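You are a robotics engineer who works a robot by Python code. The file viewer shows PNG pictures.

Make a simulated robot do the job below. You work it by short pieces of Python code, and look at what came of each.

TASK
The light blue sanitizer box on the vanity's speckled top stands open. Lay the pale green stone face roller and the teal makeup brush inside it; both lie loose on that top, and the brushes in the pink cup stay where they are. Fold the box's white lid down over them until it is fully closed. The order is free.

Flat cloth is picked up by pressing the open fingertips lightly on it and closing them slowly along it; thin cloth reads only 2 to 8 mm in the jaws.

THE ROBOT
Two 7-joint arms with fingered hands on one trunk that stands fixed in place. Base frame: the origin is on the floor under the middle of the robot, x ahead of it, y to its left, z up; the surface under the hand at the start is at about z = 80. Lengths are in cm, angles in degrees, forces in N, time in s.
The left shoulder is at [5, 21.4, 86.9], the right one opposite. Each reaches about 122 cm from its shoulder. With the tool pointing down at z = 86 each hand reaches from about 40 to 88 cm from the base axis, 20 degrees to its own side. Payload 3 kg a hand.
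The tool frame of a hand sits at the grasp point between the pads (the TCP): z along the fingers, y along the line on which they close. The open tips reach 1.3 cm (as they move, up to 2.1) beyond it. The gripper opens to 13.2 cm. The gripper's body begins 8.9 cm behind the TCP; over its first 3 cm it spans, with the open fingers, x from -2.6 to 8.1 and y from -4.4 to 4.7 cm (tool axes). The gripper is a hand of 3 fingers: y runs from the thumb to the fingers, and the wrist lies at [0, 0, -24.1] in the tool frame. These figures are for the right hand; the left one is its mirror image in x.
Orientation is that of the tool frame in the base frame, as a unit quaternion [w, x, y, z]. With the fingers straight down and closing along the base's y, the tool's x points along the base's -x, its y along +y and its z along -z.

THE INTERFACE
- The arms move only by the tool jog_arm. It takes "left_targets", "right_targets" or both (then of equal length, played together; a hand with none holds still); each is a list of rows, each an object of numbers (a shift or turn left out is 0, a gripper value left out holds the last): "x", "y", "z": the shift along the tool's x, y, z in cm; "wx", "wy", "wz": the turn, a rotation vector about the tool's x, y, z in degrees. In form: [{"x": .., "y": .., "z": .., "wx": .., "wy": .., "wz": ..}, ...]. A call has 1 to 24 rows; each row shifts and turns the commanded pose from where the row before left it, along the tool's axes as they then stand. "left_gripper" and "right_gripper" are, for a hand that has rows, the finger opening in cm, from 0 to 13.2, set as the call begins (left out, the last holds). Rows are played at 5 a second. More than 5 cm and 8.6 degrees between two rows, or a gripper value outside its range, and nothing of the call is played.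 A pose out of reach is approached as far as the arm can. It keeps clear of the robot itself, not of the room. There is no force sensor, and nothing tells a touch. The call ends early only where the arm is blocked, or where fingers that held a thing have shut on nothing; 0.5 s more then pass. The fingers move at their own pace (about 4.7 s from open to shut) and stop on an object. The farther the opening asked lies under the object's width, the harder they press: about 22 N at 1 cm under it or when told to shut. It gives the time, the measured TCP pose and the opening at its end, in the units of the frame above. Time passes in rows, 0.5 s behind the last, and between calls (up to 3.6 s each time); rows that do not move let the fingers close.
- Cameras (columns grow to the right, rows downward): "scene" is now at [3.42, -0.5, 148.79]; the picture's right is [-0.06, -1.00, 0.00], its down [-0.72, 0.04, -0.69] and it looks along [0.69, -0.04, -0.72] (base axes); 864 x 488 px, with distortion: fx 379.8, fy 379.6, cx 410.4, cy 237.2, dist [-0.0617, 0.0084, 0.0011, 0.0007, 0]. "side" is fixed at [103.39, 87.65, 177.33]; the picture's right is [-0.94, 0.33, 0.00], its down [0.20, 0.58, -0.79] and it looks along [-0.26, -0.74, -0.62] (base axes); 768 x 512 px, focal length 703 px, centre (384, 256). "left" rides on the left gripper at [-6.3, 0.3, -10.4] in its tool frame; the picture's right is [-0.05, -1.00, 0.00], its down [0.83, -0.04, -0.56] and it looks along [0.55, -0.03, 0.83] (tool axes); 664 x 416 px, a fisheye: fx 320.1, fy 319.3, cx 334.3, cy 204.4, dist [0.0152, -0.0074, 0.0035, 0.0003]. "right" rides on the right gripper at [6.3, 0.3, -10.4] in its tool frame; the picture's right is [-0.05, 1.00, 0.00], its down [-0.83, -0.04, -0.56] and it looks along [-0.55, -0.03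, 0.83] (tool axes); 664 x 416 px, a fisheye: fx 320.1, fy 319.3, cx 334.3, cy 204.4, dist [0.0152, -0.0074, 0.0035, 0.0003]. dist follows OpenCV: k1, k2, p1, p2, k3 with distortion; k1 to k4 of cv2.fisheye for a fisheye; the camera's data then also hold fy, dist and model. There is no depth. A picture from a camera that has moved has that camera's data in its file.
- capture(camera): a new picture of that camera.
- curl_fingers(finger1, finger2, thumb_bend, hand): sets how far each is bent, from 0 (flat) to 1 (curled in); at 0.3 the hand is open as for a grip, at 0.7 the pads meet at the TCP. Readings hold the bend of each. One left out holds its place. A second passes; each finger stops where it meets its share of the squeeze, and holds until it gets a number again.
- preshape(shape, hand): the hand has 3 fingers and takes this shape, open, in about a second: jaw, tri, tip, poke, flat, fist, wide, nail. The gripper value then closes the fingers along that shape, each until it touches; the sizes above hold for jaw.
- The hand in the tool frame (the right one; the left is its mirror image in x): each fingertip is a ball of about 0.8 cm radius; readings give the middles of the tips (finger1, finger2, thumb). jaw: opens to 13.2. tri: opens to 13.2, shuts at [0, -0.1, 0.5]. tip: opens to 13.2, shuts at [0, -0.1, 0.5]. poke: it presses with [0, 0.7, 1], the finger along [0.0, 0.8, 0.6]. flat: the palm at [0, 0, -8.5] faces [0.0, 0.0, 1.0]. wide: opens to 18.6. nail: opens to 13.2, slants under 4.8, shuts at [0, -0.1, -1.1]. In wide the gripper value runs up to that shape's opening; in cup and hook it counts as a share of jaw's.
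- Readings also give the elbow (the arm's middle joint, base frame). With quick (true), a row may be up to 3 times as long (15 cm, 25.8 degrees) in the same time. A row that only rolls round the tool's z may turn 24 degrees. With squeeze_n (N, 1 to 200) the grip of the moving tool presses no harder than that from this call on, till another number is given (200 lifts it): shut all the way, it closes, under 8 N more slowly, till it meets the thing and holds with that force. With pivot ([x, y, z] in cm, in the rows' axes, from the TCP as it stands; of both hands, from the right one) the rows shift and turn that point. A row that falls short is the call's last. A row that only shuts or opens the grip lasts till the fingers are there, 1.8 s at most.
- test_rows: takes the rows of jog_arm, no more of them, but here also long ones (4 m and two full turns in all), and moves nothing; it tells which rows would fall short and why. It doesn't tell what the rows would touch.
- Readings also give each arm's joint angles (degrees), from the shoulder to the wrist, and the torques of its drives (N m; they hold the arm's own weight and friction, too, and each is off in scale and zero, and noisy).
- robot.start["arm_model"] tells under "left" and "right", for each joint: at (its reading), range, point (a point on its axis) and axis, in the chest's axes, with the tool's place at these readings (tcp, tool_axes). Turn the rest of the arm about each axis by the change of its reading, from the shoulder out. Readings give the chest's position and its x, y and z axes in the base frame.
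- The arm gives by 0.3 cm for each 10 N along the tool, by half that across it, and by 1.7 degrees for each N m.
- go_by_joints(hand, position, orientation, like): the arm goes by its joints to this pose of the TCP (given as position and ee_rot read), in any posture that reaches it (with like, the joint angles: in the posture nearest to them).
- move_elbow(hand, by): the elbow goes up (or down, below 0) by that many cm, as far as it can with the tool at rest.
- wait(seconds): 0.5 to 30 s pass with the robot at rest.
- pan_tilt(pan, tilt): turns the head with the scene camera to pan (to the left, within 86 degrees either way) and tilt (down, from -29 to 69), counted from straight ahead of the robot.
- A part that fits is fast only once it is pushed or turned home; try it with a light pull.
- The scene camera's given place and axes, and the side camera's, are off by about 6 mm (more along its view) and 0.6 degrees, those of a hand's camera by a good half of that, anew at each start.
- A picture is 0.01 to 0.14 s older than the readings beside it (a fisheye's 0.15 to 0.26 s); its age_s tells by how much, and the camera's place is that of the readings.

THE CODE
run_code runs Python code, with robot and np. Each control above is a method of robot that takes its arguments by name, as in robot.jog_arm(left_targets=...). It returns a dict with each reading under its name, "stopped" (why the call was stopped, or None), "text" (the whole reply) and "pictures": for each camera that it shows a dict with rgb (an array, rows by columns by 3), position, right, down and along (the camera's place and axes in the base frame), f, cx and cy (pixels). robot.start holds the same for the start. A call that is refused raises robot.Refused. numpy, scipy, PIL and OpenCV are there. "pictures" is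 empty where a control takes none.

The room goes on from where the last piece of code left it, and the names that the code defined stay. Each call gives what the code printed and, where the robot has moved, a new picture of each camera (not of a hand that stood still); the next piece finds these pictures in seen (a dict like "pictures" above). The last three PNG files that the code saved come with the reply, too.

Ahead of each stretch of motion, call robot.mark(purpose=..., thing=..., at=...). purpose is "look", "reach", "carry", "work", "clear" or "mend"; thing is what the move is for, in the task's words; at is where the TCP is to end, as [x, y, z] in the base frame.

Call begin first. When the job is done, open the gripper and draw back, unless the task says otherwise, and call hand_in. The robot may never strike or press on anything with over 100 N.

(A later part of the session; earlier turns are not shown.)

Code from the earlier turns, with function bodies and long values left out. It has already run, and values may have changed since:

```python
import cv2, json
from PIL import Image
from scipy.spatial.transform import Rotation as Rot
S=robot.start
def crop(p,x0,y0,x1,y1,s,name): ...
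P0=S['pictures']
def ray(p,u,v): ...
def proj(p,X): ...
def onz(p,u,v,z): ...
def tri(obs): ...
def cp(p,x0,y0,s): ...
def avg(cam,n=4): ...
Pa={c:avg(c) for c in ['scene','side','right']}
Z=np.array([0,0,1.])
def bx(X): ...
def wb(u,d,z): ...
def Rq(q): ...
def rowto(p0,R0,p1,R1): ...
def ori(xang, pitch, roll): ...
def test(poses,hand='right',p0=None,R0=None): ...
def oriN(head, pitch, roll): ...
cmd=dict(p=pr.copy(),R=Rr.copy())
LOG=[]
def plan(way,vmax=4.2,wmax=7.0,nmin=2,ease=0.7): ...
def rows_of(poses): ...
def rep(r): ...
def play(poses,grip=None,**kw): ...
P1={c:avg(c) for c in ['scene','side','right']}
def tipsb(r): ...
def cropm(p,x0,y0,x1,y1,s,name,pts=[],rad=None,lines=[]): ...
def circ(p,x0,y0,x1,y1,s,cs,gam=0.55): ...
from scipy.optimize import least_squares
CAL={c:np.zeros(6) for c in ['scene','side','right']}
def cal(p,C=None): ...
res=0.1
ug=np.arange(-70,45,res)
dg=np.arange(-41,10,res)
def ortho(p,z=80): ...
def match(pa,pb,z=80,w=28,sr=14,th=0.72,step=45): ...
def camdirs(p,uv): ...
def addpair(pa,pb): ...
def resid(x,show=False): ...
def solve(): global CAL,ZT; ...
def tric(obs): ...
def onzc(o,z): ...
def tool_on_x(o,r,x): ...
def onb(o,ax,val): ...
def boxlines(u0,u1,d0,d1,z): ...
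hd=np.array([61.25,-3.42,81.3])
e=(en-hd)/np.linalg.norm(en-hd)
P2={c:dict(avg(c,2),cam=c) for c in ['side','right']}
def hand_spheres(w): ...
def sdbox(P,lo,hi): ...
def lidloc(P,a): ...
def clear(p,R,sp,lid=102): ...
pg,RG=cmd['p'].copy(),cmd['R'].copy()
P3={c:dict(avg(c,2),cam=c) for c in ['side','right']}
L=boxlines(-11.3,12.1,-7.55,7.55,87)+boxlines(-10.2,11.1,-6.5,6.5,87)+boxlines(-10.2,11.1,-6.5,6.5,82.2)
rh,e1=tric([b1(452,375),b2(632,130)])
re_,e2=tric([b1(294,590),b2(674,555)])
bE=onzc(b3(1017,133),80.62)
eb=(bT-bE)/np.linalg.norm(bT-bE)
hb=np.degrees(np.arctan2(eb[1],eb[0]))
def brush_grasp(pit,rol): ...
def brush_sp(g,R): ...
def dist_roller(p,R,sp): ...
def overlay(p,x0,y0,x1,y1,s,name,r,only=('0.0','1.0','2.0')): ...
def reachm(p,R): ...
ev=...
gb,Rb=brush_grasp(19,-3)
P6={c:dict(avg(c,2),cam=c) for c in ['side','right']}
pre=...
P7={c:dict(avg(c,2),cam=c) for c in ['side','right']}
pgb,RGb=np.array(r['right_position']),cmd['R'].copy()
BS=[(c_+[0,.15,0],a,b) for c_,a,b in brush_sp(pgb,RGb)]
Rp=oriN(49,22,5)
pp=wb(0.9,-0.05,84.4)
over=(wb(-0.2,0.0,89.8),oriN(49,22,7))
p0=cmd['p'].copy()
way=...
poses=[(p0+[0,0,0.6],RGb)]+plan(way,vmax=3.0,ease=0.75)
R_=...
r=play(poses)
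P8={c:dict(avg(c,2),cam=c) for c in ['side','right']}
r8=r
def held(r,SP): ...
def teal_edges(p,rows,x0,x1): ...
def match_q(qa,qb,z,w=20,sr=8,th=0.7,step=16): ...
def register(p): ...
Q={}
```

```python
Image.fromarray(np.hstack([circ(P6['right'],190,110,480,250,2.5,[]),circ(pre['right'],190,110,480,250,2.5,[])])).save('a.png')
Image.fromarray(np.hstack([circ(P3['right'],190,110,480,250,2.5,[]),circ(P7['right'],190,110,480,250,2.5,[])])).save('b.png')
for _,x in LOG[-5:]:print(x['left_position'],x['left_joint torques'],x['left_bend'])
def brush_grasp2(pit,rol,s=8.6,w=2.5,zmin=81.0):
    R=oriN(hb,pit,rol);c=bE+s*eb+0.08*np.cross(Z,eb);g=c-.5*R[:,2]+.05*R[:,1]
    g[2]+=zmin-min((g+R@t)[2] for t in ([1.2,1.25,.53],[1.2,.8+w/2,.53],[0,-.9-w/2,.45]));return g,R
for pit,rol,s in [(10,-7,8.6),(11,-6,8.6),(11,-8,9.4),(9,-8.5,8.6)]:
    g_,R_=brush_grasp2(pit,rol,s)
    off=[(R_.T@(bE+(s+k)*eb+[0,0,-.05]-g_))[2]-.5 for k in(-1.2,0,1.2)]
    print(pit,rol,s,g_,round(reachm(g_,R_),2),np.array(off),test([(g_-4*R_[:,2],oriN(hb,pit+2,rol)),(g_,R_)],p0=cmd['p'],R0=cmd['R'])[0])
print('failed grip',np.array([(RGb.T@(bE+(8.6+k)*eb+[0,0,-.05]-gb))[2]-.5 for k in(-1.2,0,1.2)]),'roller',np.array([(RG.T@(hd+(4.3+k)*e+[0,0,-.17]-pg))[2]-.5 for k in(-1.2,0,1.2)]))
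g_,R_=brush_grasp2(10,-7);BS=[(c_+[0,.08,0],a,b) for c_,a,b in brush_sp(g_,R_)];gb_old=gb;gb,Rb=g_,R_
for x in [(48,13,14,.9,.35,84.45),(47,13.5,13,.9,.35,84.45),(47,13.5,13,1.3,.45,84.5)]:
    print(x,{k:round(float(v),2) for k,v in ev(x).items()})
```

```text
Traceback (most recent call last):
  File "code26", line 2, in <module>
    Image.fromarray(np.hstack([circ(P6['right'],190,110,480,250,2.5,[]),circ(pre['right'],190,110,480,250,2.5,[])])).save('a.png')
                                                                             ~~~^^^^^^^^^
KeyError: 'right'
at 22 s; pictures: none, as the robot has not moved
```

```python
Image.fromarray(np.hstack([circ(P3['right'],190,110,480,250,2.5,[]),circ(P7['right'],190,110,480,250,2.5,[])])).save('b.png')
for _,x in LOG[-5:]:print(x['left_position'],x['left_joint torques'],x['left_bend'])
def brush_grasp2(pit,rol,s=8.6,w=2.5,zmin=81.0):
    R=oriN(hb,pit,rol);c=bE+s*eb+0.08*np.cross(Z,eb);g=c-.5*R[:,2]+.05*R[:,1]
    g[2]+=zmin-min((g+R@t)[2] for t in ([1.2,1.25,.53],[1.2,.8+w/2,.53],[0,-.9-w/2,.45]));return g,R
for pit,rol,s in [(10,-7,8.6),(11,-6,8.6),(11,-8,9.4),(9,-8.5,8.6)]:
    g_,R_=brush_grasp2(pit,rol,s)
    off=[(R_.T@(bE+(s+k)*eb+[0,0,-.05]-g_))[2]-.5 for k in(-1.2,0,1.2)]
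    print(pit,rol,s,g_,round(reachm(g_,R_),2),np.array(off),test([(g_-4*R_[:,2],oriN(hb,pit+2,rol)),(g_,R_)],p0=cmd['p'],R0=cmd['R'])[0])
print('failed grip',np.array([(RGb.T@(bE+(8.6+k)*eb+[0,0,-.05]-gb))[2]-.5 for k in(-1.2,0,1.2)]),'roller',np.array([(RG.T@(hd+(4.3+k)*e+[0,0,-.17]-pg))[2]-.5 for k in(-1.2,0,1.2)]))
g_,R_=brush_grasp2(10,-7);BS=[(c_+[0,.08,0],a,b) for c_,a,b in brush_sp(g_,R_)];gb_old=gb;gb,Rb=g_,R_
for x in [(48,13,14,.9,.35,84.45),(47,13.5,13,.9,.35,84.45),(47,13.5,13,1.3,.45,84.5)]:
    print(x,{k:round(float(v),2) for k,v in ev(x).items()})
```

```text
[48.41, 22.16, 123.92] [-0.55, -12.04, 0.31, -4.7, -0.27, 0.08, 0.02] [0.3, 0.3, 0.3]
[48.42, 22.13, 123.92] [-0.16, -13.24, 0.58, -4.81, -0.4, 0.04, -0.02] [0.3, 0.3, 0.3]
[48.4, 22.16, 123.92] [-0.68, -12.12, 0.3, -4.69, -0.22, -0.03, 0.02] [0.3, 0.3, 0.3]
[48.4, 22.15, 123.93] [-0.63, -11.92, 0.31, -4.66, -0.28, -0.03, 0.02] [0.3, 0.3, 0.3]
[48.4, 22.16, 123.93] [-0.77, -11.46, 0.29, -4.67, -0.28, 0.01, 0.01] [0.3, 0.3, 0.3]
10 -7 8.6 [82.06 19.98 81.7 ] 81.88 [-0.05  0.08  0.22] row 2 (row 2: the arm can't take that pose from this posture; short by 2.0 cm and 1.0 degrees; no clear posture reaches the last pose from here; it does with the tool turned by [14.0, -3.0, 3.0] degrees about the base axes)
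11 -6 8.6 [82.05 19.99 81.66] 81.81 [-0.1   0.05  0.2 ] row 2 (row 2: the arm can't take that pose from this posture; short by 1.8 cm and 1.0 degrees; no clear posture reaches the last pose from here; it does with the tool turned by [14.0, -3.0, 3.0] degrees about the base axes)
11 -8 9.4 [82.83 19.82 81.74] 81.88 [-0.09  0.07  0.22] row 2 (row 2: the arm can't take that pose from this posture; short by 1.1 cm and 0.0 degrees; no clear posture reaches the last pose from here; it does with the tool turned by [14.0, -3.0, 3.0] degrees about the base axes)
9 -8.5 8.6 [82.06 19.97 81.76] 81.81 [0.02 0.14 0.25] row 2 (row 2: the arm can't take that pose from this posture; short by 1.1 cm and 1.0 degrees; no clear posture reaches the last pose from here; it does with the tool turned by [14.0, -3.0, 2.0] degrees about the base axes)
failed grip [-0.17  0.15  0.47] roller [0.04 0.26 0.47]
(48, 13, 14, 0.9, 0.35, 84.45) {'front': 0.26, 'th': 0.23, 'br': -0.23, 'fl': 0.26, 'lr': 1.55, 'drop': 0.73, 'reach': -0.71}
(47, 13.5, 13, 0.9, 0.35, 84.45) {'front': 0.3, 'th': 0.2, 'br': -0.07, 'fl': 0.28, 'lr': 1.57, 'drop': 0.72, 'reach': -0.86}
(47, 13.5, 13, 1.3, 0.45, 84.5) {'front': 0.41, 'th': 0.24, 'br': -0.16, 'fl': 0.33, 'lr': 1.17, 'drop': 0.77, 'reach': -1.19}
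at 22 s; pictures: scene, side, b.png
```

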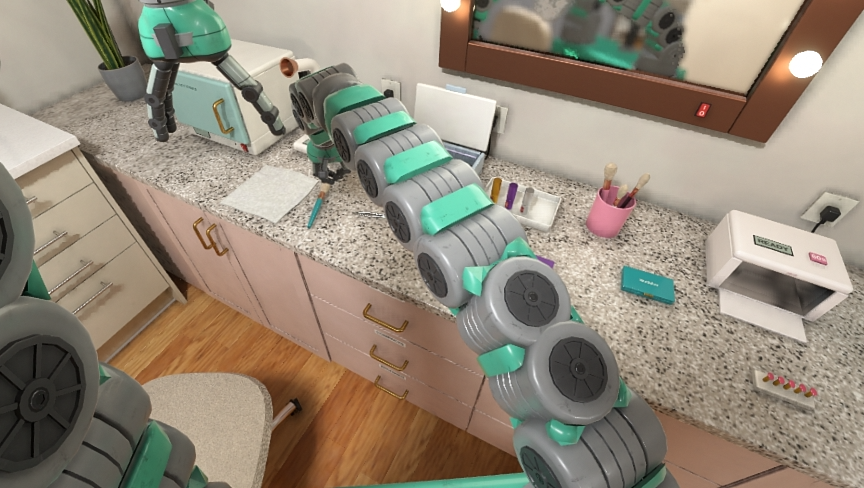

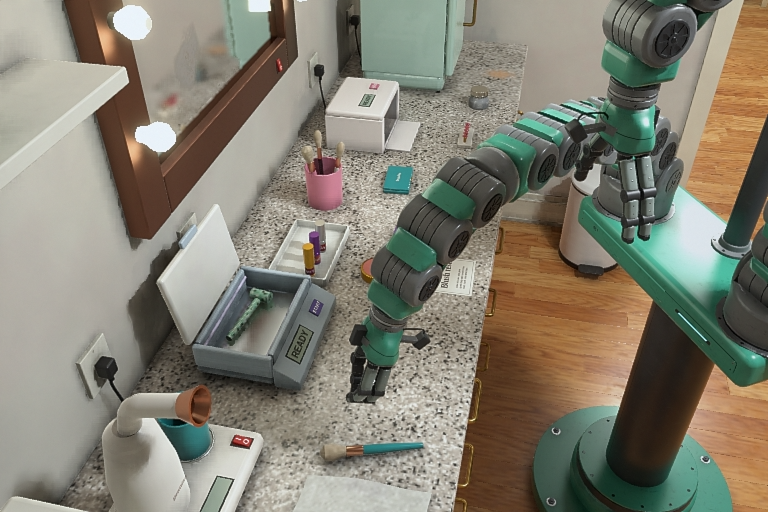

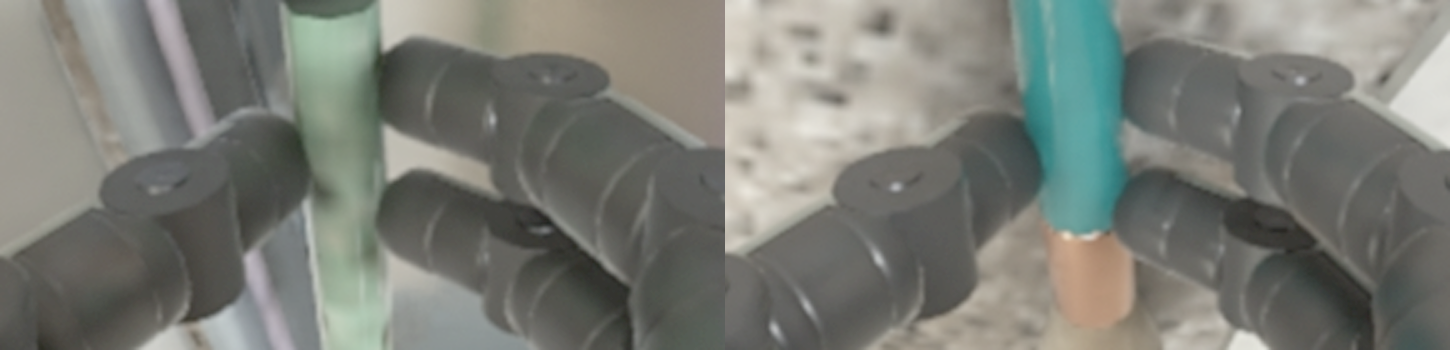

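```python
nb=np.cross(Z,eb);nb/=np.linalg.norm(nb)
def on_brush_plane(q,u,v):
    o,d=ray(q,u,v);X=o+d*((bE+0.08*nb-o)@nb)/(d@nb);return round(float((X-bE)@eb),2),round(float(X[2]-ZT),2)
c1=cp(P1['right'],270,280,7)
for uv in [(915,110),(660,205),(400,304),(275,343),(165,376)]: print(on_brush_plane(Q['P1'],*c1(*uv)[1:]))
Q['P3']=None
for pit,rol,s in [(12,-7,8.6),(11,-8,8.6),(13,-6,8.6),(13,-7,8.6),(13,-8,9.4),(14,-8,9.4),(16,-10,11.3)]:
    g_,R_=brush_grasp2(pit,rol,s,w=2.4)
    off=[(R_.T@(bE+(s+k)*eb+[0,0,-.05]-g_))[2]-.5 for k in(-1.2,0,1.2)]
    f=test(plan([(g_-4*R_[:,2],oriN(hb,pit+3,rol)),(g_,R_)],vmax=2.2),p0=cmd['p'],R0=cmd['R'])[0]
    print(pit,rol,s,g_,round(reachm(g_,R_),2),np.array(off),f and f[:110])
```

```text
(0.04, 0.51)
(4.86, 0.76)
(10.23, 1.23)
(13.02, 1.35)
(15.63, 1.47)
12 -7 8.6 [82.04 19.99 81.69] 81.19 [-0.1   0.08  0.25] None
11 -8 8.6 [82.05 19.98 81.73] 81.26 [-0.04  0.11  0.27] None
13 -6 8.6 [82.03 20.   81.66] 81.13 [-0.15  0.04  0.24] None
13 -7 8.6 [82.03 19.99 81.69] 80.85 [-0.12  0.08  0.27] None
13 -8 9.4 [82.81 19.83 81.73] 81.19 [-0.13  0.06  0.26] None
14 -8 9.4 [82.81 19.83 81.72] 80.85 [-0.16  0.06  0.28] None
16 -10 11.3 [84.65 19.45 81.79] 81.09 [-0.25  0.01  0.27] None
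at 22 s; pictures: scene, side
```

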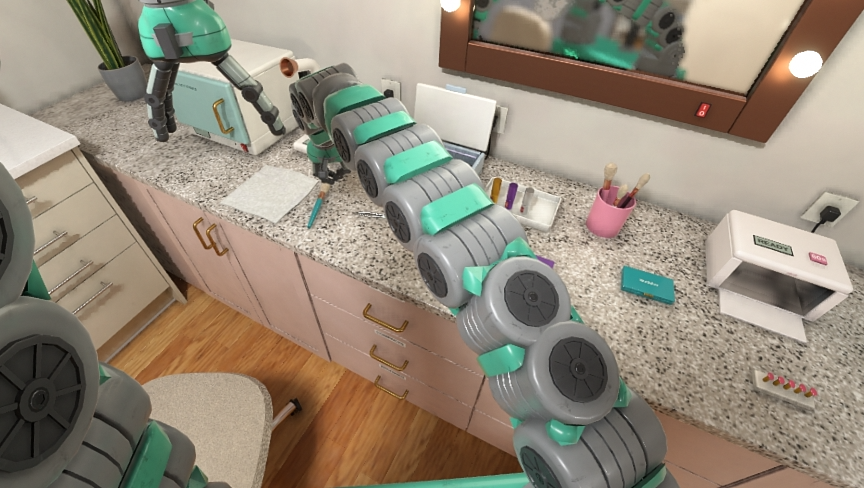

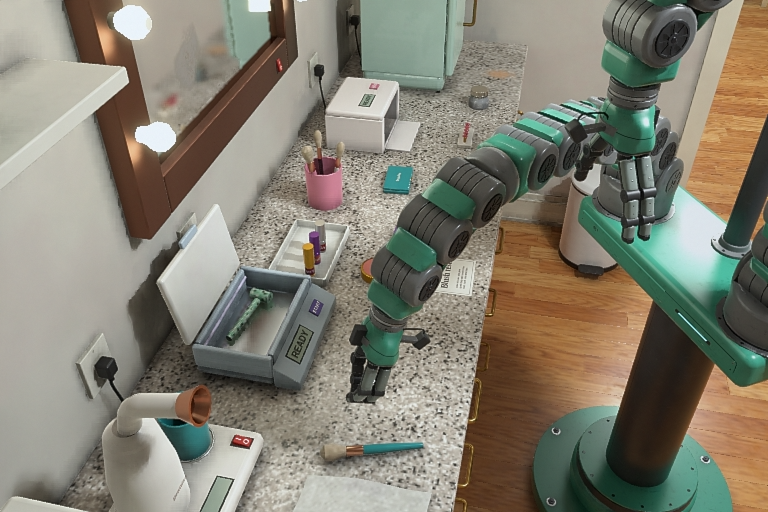

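```python
gb,Rb=brush_grasp2(12,-7,8.6,w=2.4)
robot.mark(purpose='mend',thing='teal makeup brush',at=gb.tolist())
r=play(plan([(gb-3.5*Rb[:,2],oriN(hb,14.5,-6.5)),(gb-1.2*Rb[:,2],oriN(hb,12.5,-7)),(gb,Rb)],vmax=1.8,ease=0.45),grip=2.6)
P9={c:dict(avg(c,2),cam=c) for c in ['side','right']};r9=r
Q['P9']=register(P9['right'])
Image.fromarray(circ(P9['right'],200,60,480,300,4,[])).save('a.png')
cropm(cal(P9['side']),300,380,450,490,7,'b.png')
```

```text
8 rows
t 24.4 stopped None p [81.84 19.99 81.76] box [ 22.54 -28.04  81.76] err [-0.2   0.    0.07] rot err [ 0.26 -0.18  0.16] w 2.65
 tips tool [[1.24, 2.05, 0.48], [-1.2, 2.12, 0.53], [0.02, -2.07, 0.43]] bend [0.63, 0.62, 0.62]
 tips base [array([81.17, 22.29, 81.28]), array([83.52, 21.83, 81.75]), array([81.51, 18.01, 81.09])]
 tips box [array([ 24.15, -29.81,  81.28]), array([ 24.99, -27.56,  81.75]), array([ 20.68, -27.29,  81.09])]
 q [-26.9, 29.7, -1.6, -3.3, -2.9, 30.2, -48.0] tau [-0.29, -21.75, -0.22, -2.95, 0.0, 0.76, -0.01] elbow [53.56, 5.34, 109.09]
59 [-0.11  0.07 -0.05 -0.1  -0.04 -0.01] 0.26912279791484317
at 24 s; pictures: scene, right, side, a.png, b.png
```

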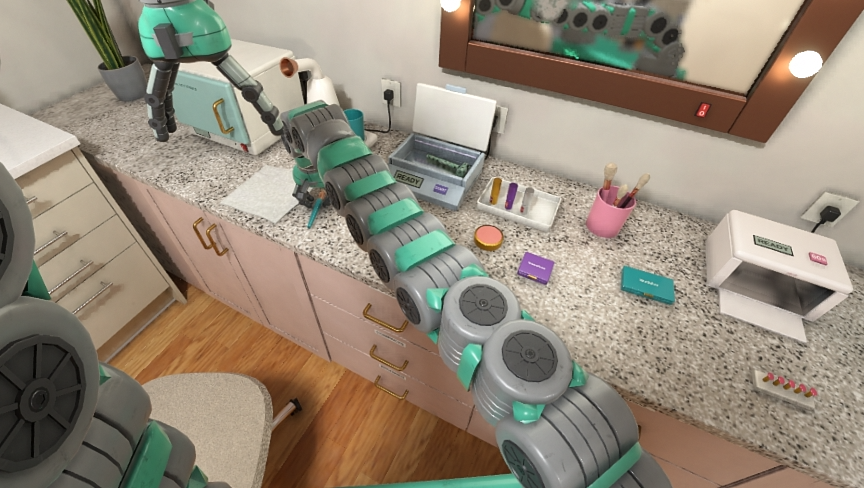

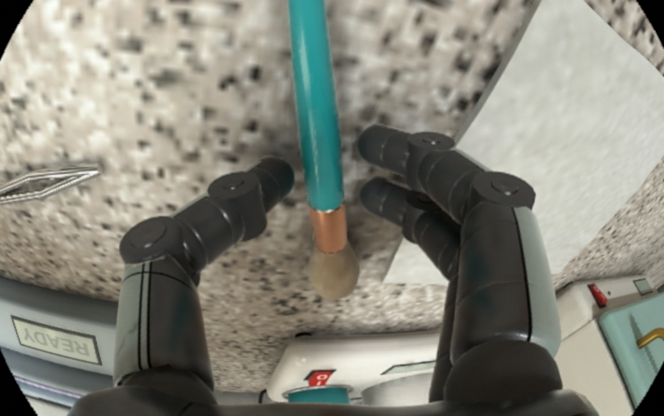

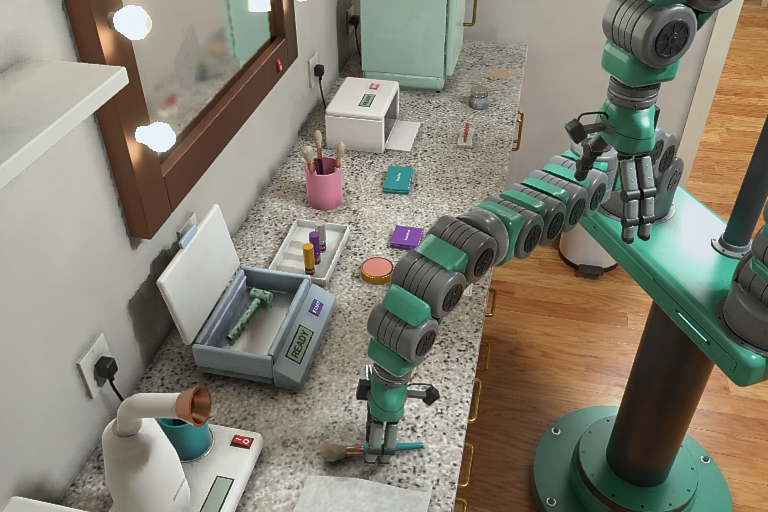

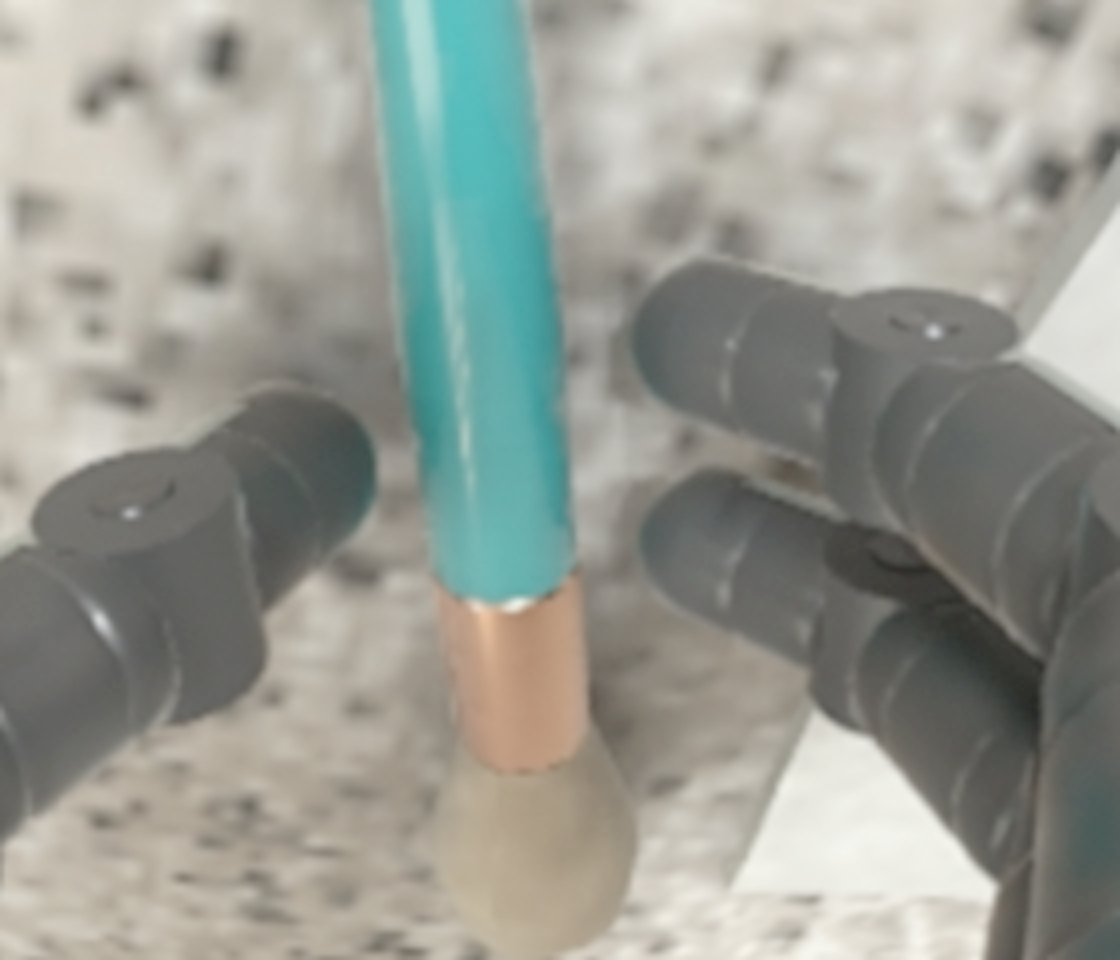

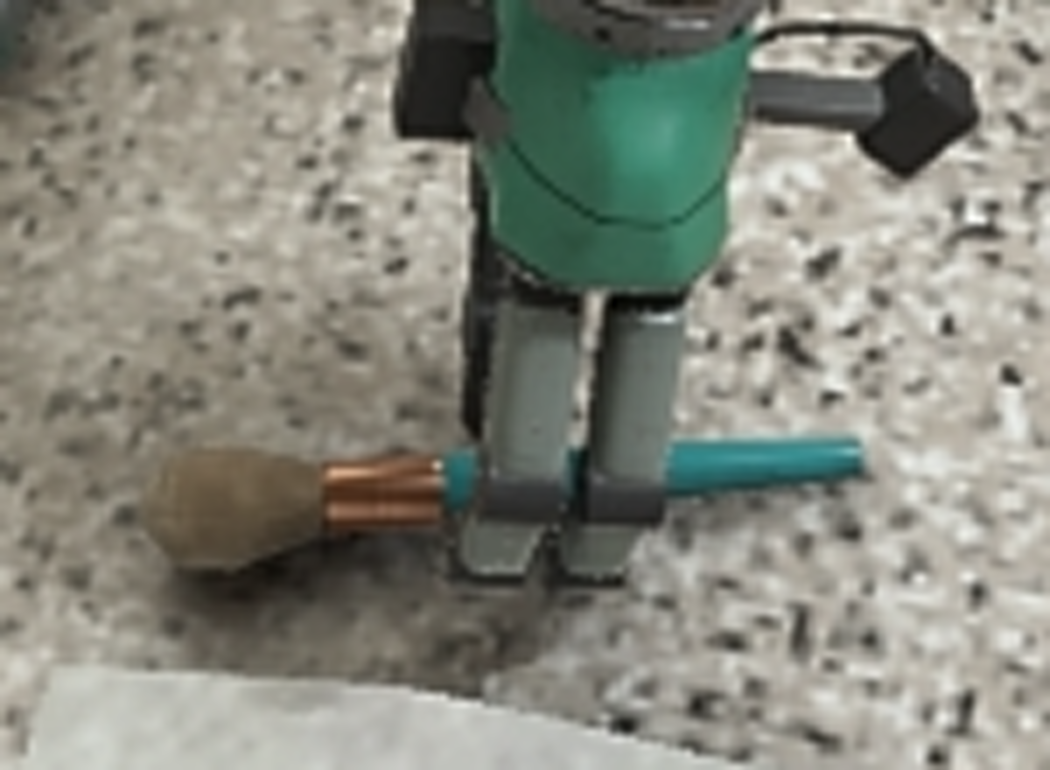

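```python
Mt=np.stack([[-0.0533,0.9986,0.0014],[-0.8311,-0.0435,-0.5545],[-0.5537,-0.0307,0.8321]],1)
Mt=Rq(S['right_ee_rot']).T@np.stack([P0['right'][k] for k in('right','down','along')],1);ct=np.array([6.3,.3,-10.4])
def tool2world(q,X):
    M=Mt@Rot.from_rotvec(CAL['right'][3:],degrees=True).as_matrix();c=ct+Mt@CAL['right'][:3]
    return q['position']+np.stack([q['right'],q['down'],q['along']],1)@(M.T@(np.array(X)-c))
for nm,w in [('P2',2.7),('P7',1),('P9',2.6),('P9',1)]:
    print(nm,w,[round(float(tool2world(Q[nm],t)[2]-ZT),2) for t in([1.2,.8+w/2,.52],[0,-.9-w/2,.44],[-1.2,.8+w/2,.52])])
r=play([(cmd['p'],cmd['R'])],grip=0,squeeze_n=6)
P10={c:dict(avg(c,2),cam=c) for c in ['side','right']};r10=r
Q['P10']=register(P10['right']);print([round(float(tool2world(Q['P10'],t)[2]-ZT),2) for t in r['right_fingertips']])
Image.fromarray(np.hstack([circ(P7['right'],240,60,420,300,3.5,[]),circ(P10['right'],240,60,420,300,3.5,[])])).save('a.png')
```

```text
P2 2.7 [1.12, 1.44, 1.45]
P7 1 [1.02, 1.35, 1.82]
P9 2.6 [1.24, 1.06, 1.75]
P9 1 [1.15, 1.15, 1.65]
1 rows
t 25.8 stopped None p [82.08 19.84 81.72] box [ 22.54 -27.76  81.72] err [ 0.04 -0.15  0.03] rot err [ 0.26 -0.18  0.16] w 1.25
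 tips tool [[1.26, 1.39, 0.47], [-1.19, 1.35, 0.46], [-0.02, -1.53, 0.32]] bend [0.67, 0.67, 0.66]
 tips base [array([81.26, 21.5 , 81.16]), array([83.59, 20.93, 81.68]), array([81.87, 18.37, 81.23])]
 tips box [array([ 23.53, -29.32,  81.16]), array([ 24.25, -27.04,  81.68]), array([ 21.17, -27.17,  81.23])]
 q [-26.9, 29.6, -1.7, -3.2, -2.9, 30.2, -48.0] tau [-0.28, -22.29, -0.13, -4.41, 0.08, 0.41, 0.01] elbow [53.32, 5.35, 109.17]
58 [-0.07 -0.08  0.01 -0.24 -0.14 -0.03] 0.2702874804508452
[1.13, 1.65, 1.19]
at 26 s; pictures: scene, right, side, a.png
```

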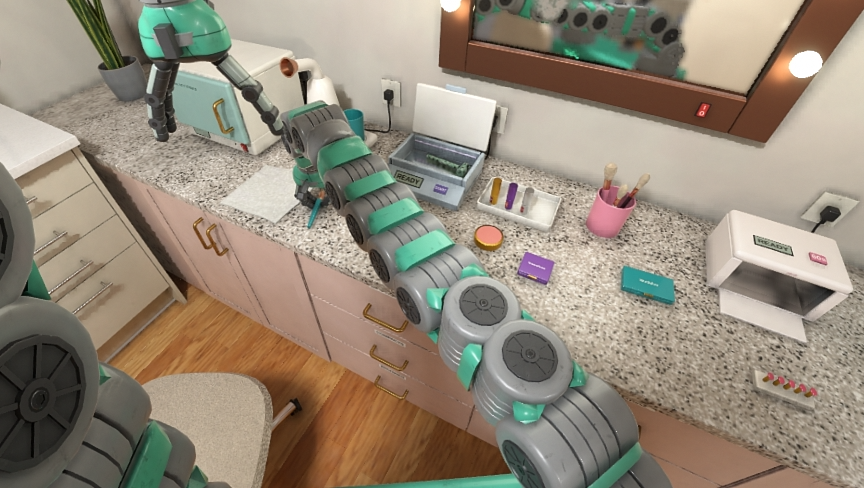

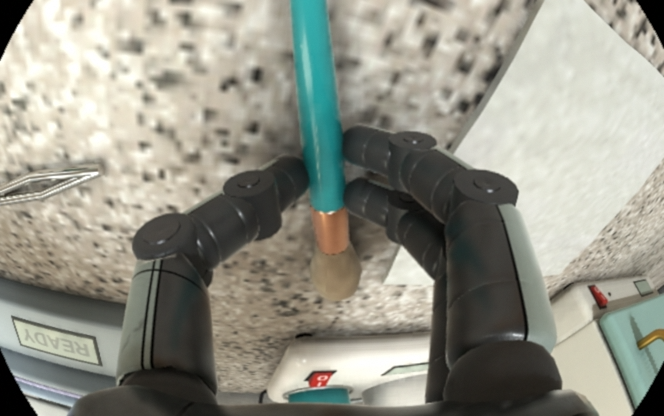

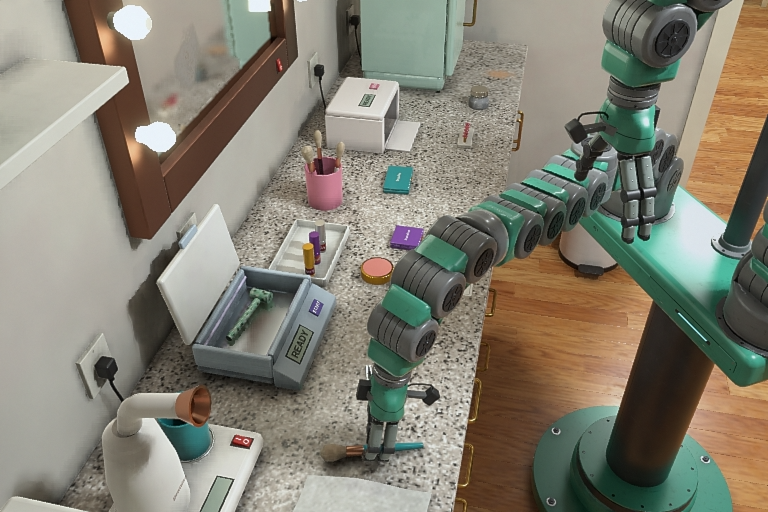

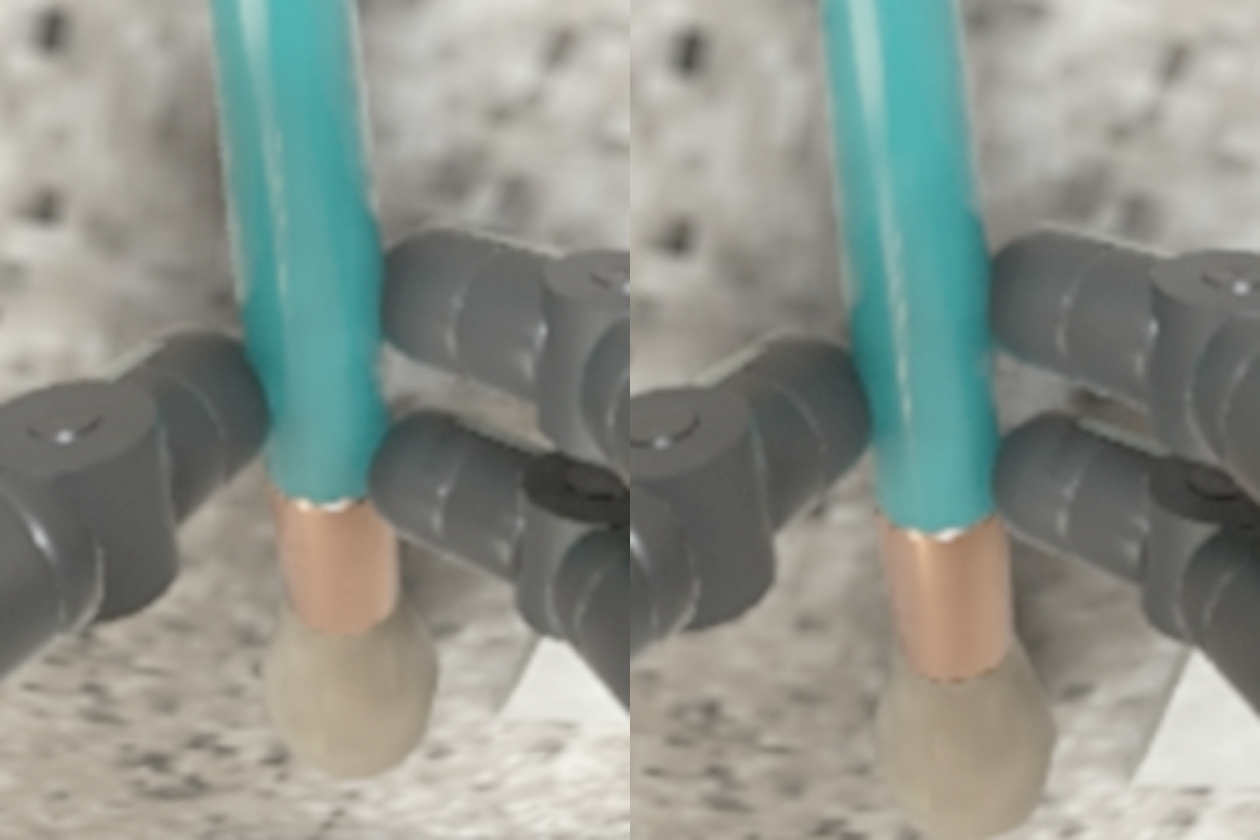

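```python
gb,Rb=cmd['p'].copy(),cmd['R'].copy()
BS=[(c_+[0,.05,0],a,b) for c_,a,b in brush_sp(gb,Rb)]
for x in [(47,15,13,.6,.25,84.45),(46,15.5,12,.6,.25,84.45),(46,16,11,.4,.2,84.45),(45,16,11.5,.4,.25,84.5)]:
    print(x,{k:round(float(v),2) for k,v in ev(x).items()})
    f=test([(wb(10,-15,91),oriN(20,16,3)),(wb(x[3]-.3,x[4]-.6,89.6),oriN(x[0],x[1],x[2]+4)),(wb(*x[3:]),oriN(*x[:3]))],p0=cmd['p'],R0=cmd['R'])[0];print(f and f[:110])
```

```text
(47, 15, 13, 0.6, 0.25, 84.45) {'front': 0.18, 'th': 0.23, 'br': 0.05, 'fl': 0.25, 'lr': 1.86, 'drop': 0.73, 'reach': -0.12}
None
(46, 15.5, 12, 0.6, 0.25, 84.45) {'front': 0.22, 'th': 0.2, 'br': 0.19, 'fl': 0.27, 'lr': 1.89, 'drop': 0.73, 'reach': -0.24}
None
(46, 16, 11, 0.4, 0.2, 84.45) {'front': 0.23, 'th': 0.18, 'br': 0.31, 'fl': 0.22, 'lr': 2.09, 'drop': 0.72, 'reach': -0.21}
None
(45, 16, 11.5, 0.4, 0.25, 84.5) {'front': 0.24, 'th': 0.21, 'br': 0.37, 'fl': 0.28, 'lr': 2.12, 'drop': 0.78, 'reach': -0.11}
None
at 26 s; pictures: scene, side
```

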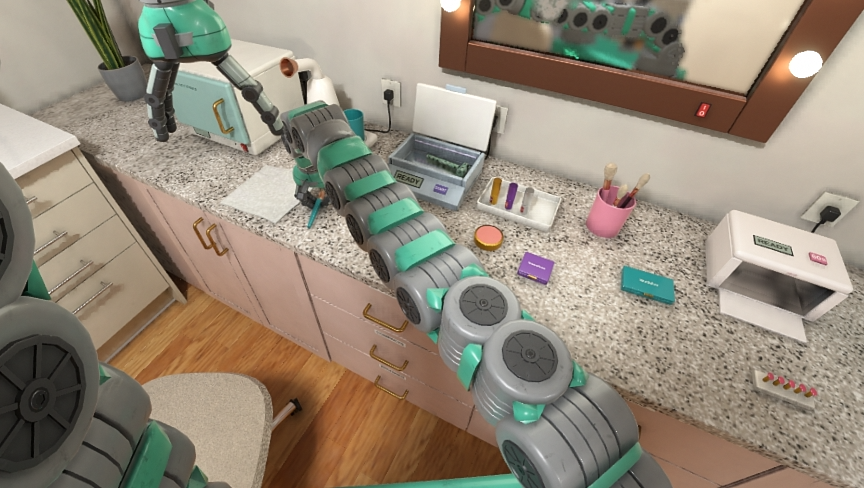

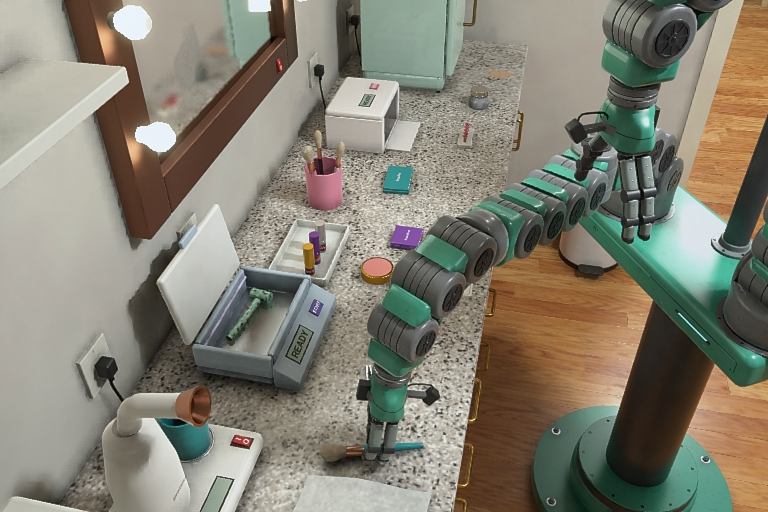

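```python
Rp=oriN(46,16,11.5);pp=wb(0.4,0.25,84.4)
over=(wb(0.1,-0.1,89.4),oriN(46,16,15))
robot.mark(purpose='carry',thing='teal makeup brush',at=pp.tolist())
lift=[(gb-k*Rb[:,2],Rb) for k in(0.4,1.1,1.9)]
sv=dict(cmd);cmd['p'],cmd['R']=lift[-1]
way=[(gb-4.2*Rb[:,2]+[0,-.3,0],oriN(hb+1,13,-6)),(wb(17.5,-24,89.3),oriN(0,14,-3)),(wb(8,-13,91.5),oriN(26,15,5)),(wb(1.2,-3.2,91.3),oriN(43,16,13)),over]
poses=lift+plan(way,vmax=2.7,ease=0.7);cmd.update(sv)
for p_,R_ in poses[-8:]:print(bx(p_),round(reachm(p_,R_),1),min((v[0],k,v[1]) for k,v in clear(p_,R_,BS+hand_spheres(1.3)).items()))
r=play(poses)
P11={c:dict(avg(c,2),cam=c) for c in ['side','right']};r11=r
cropm(cal(P11['side']),170,220,345,400,5,'a.png',held(r,BS))
cropm(cal(P11['right']),0,0,664,416,2,'b.png',held(r,BS)+[rh,re_],lines=L)
```

```text
[  8.96 -14.21  91.47] 80.5 (4.69, 'front', 'brush15')
[  7.3  -12.11  91.5 ] 80.6 (3.73, 'front', 'brush15')
[ 5.67 -9.99 91.48] 80.6 (3.44, 'front', 'brush15')
[ 4.08 -7.85 91.45] 80.6 (2.98, 'front', 'brush6')
[ 2.58 -5.63 91.4 ] 80.7 (2.4, 'front', 'brush0')
[ 1.26 -3.31 91.31] 81.1 (2.66, 'front', 'brush0')
[ 0.39 -1.1  90.2 ] 81.6 (2.61, 'right', 'brush0')
[ 0.1 -0.1 89.4] 81.8 (1.97, 'right', 'brush0')
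19 rows
t 27.4 stopped stopped in row 7 (right hand): the held thing left the tool; the commanded pose is now the measured one p [82.26 15.28 88.64] box [ 18.74 -25.23  88.64] err [-11.74  29.    -0.76] rot err [-4.67  7.   51.91] w 0.02
 tips tool [[1.19, 0.49, 0.48], [-1.28, 0.7, 0.45], [0.03, -0.8, 0.47]] bend [0.71, 0.7, 0.7]
 tips base [array([81.25, 15.87, 87.93]), array([83.65, 15.92, 88.55]), array([82.3 , 14.51, 88.12])]
 tips box [array([ 18.72, -26.4 ,  87.93]), array([ 20.  , -24.38,  88.55]), array([ 18.1 , -24.79,  88.12])]
 q [-22.5, 25.6, -2.8, 0.4, -2.4, 29.2, -58.6] tau [-1.05, -33.57, -0.18, 11.19, -0.01, -3.68, 0.08] elbow [52.87, 2.06, 117.03]
at 27 s; pictures: scene, right, side, a.png, b.png
```

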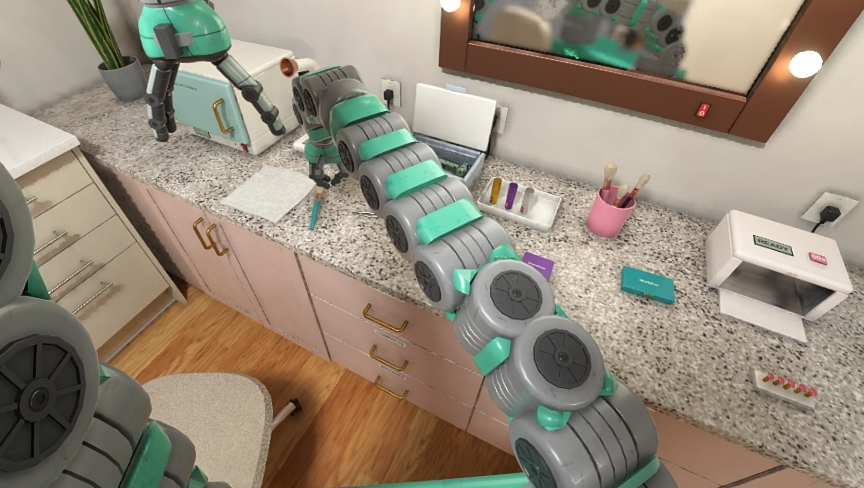

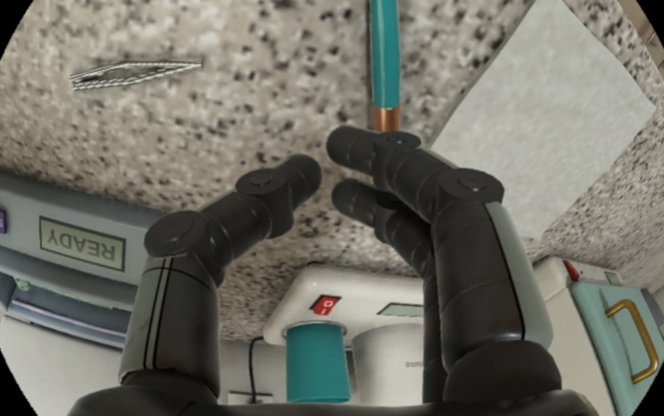

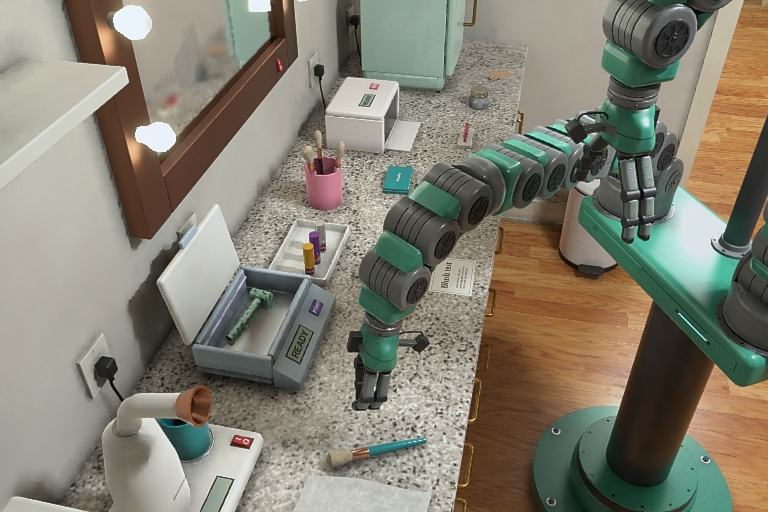

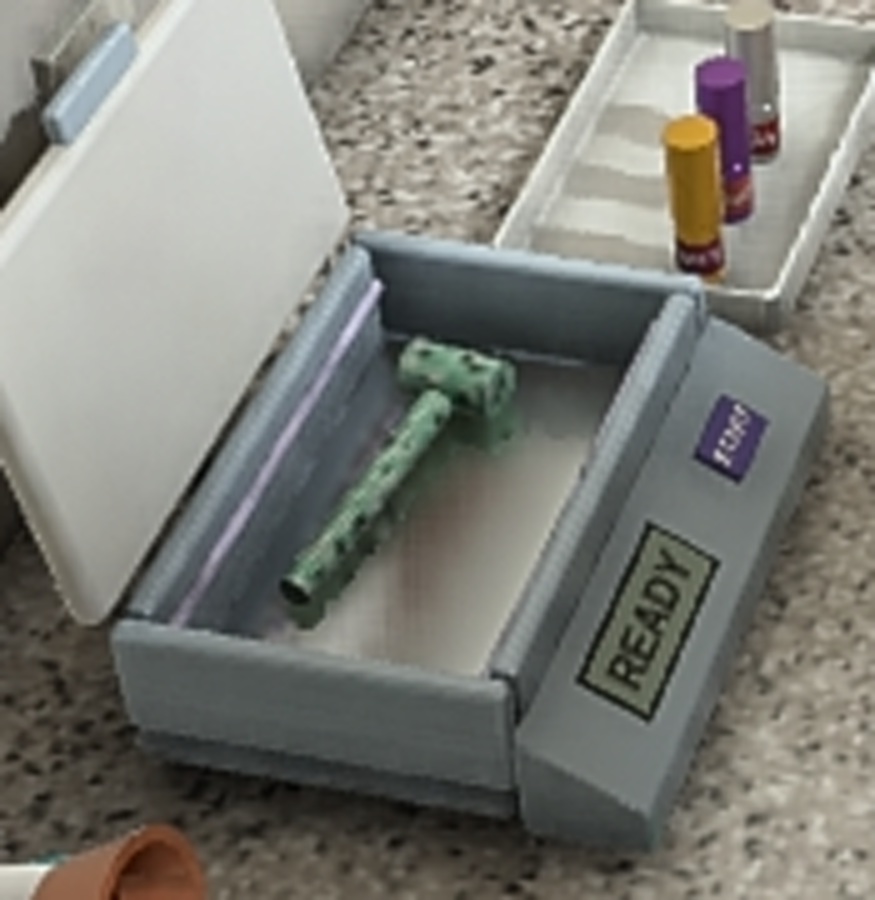

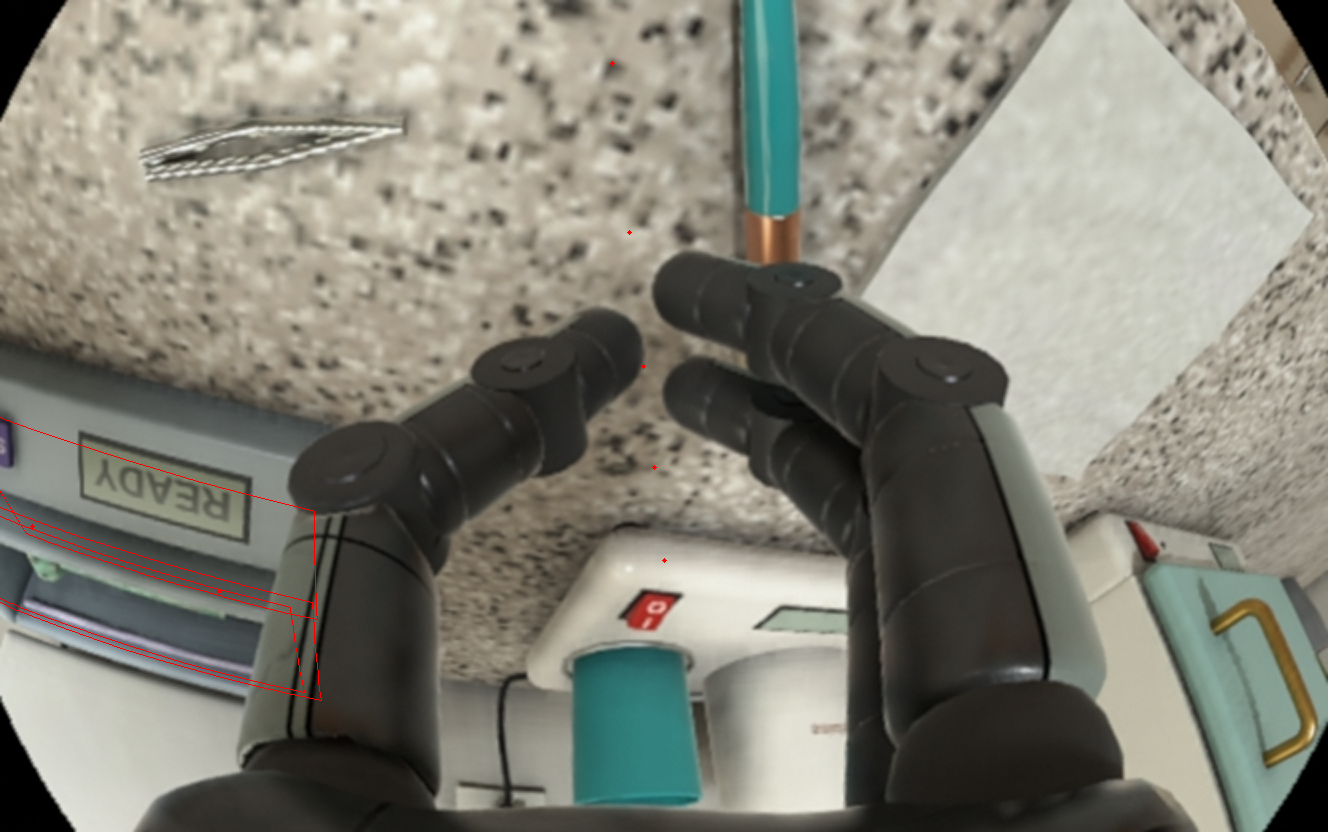

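```python
robot.mark(purpose='mend',thing='teal makeup brush',at=[81.2,20.0,81.0])
r=robot.preshape(shape='nail',hand='right')
cmd['p']=np.array(r['right_position']);cmd['R']=Rq(r['right_ee_rot']);rep(r);print(r['right_shape'])
P12={c:dict(avg(c,2),cam=c) for c in ['side','right','scene']};r12=r
Q['P12']=register(P12['right'])
crop(P12['side'],310,425,435,480,9,'a.png')
crop(P12['right'],320,0,470,220,5,'b.png')
```

```text
t 28.3 stopped None p [82.28 15.3  88.65] box [ 18.77 -25.22  88.65] err [0. 0. 0.] rot err [0. 0. 0.] w 13.1
 tips tool [[1.18, 6.71, 0.82], [-1.2, 7.17, 0.57], [-0.01, -7.19, 0.65]] bend [0.34, 0.32, 0.32]
 tips base [array([81.68, 22.11, 88.03]), array([83.96, 22.39, 88.86]), array([82.07,  8.17, 87.54])]
 tips box [array([ 24.27, -29.28,  88.03]), array([ 25.69, -27.49,  88.86]), array([ 12.57, -21.69,  87.54])]
 q [-22.6, 25.7, -2.8, 0.2, -2.5, 29.5, -58.5] tau [-0.38, -25.6, 0.42, -7.16, -0.04, -0.24, 0.03] elbow [53.05, 1.97, 117.02]
nail
121 [-0.09  0.02  0.09 -0.13 -0.18 -0.08] 0.1955707803432963
at 28 s; pictures: scene, right, side, a.png, b.png
```

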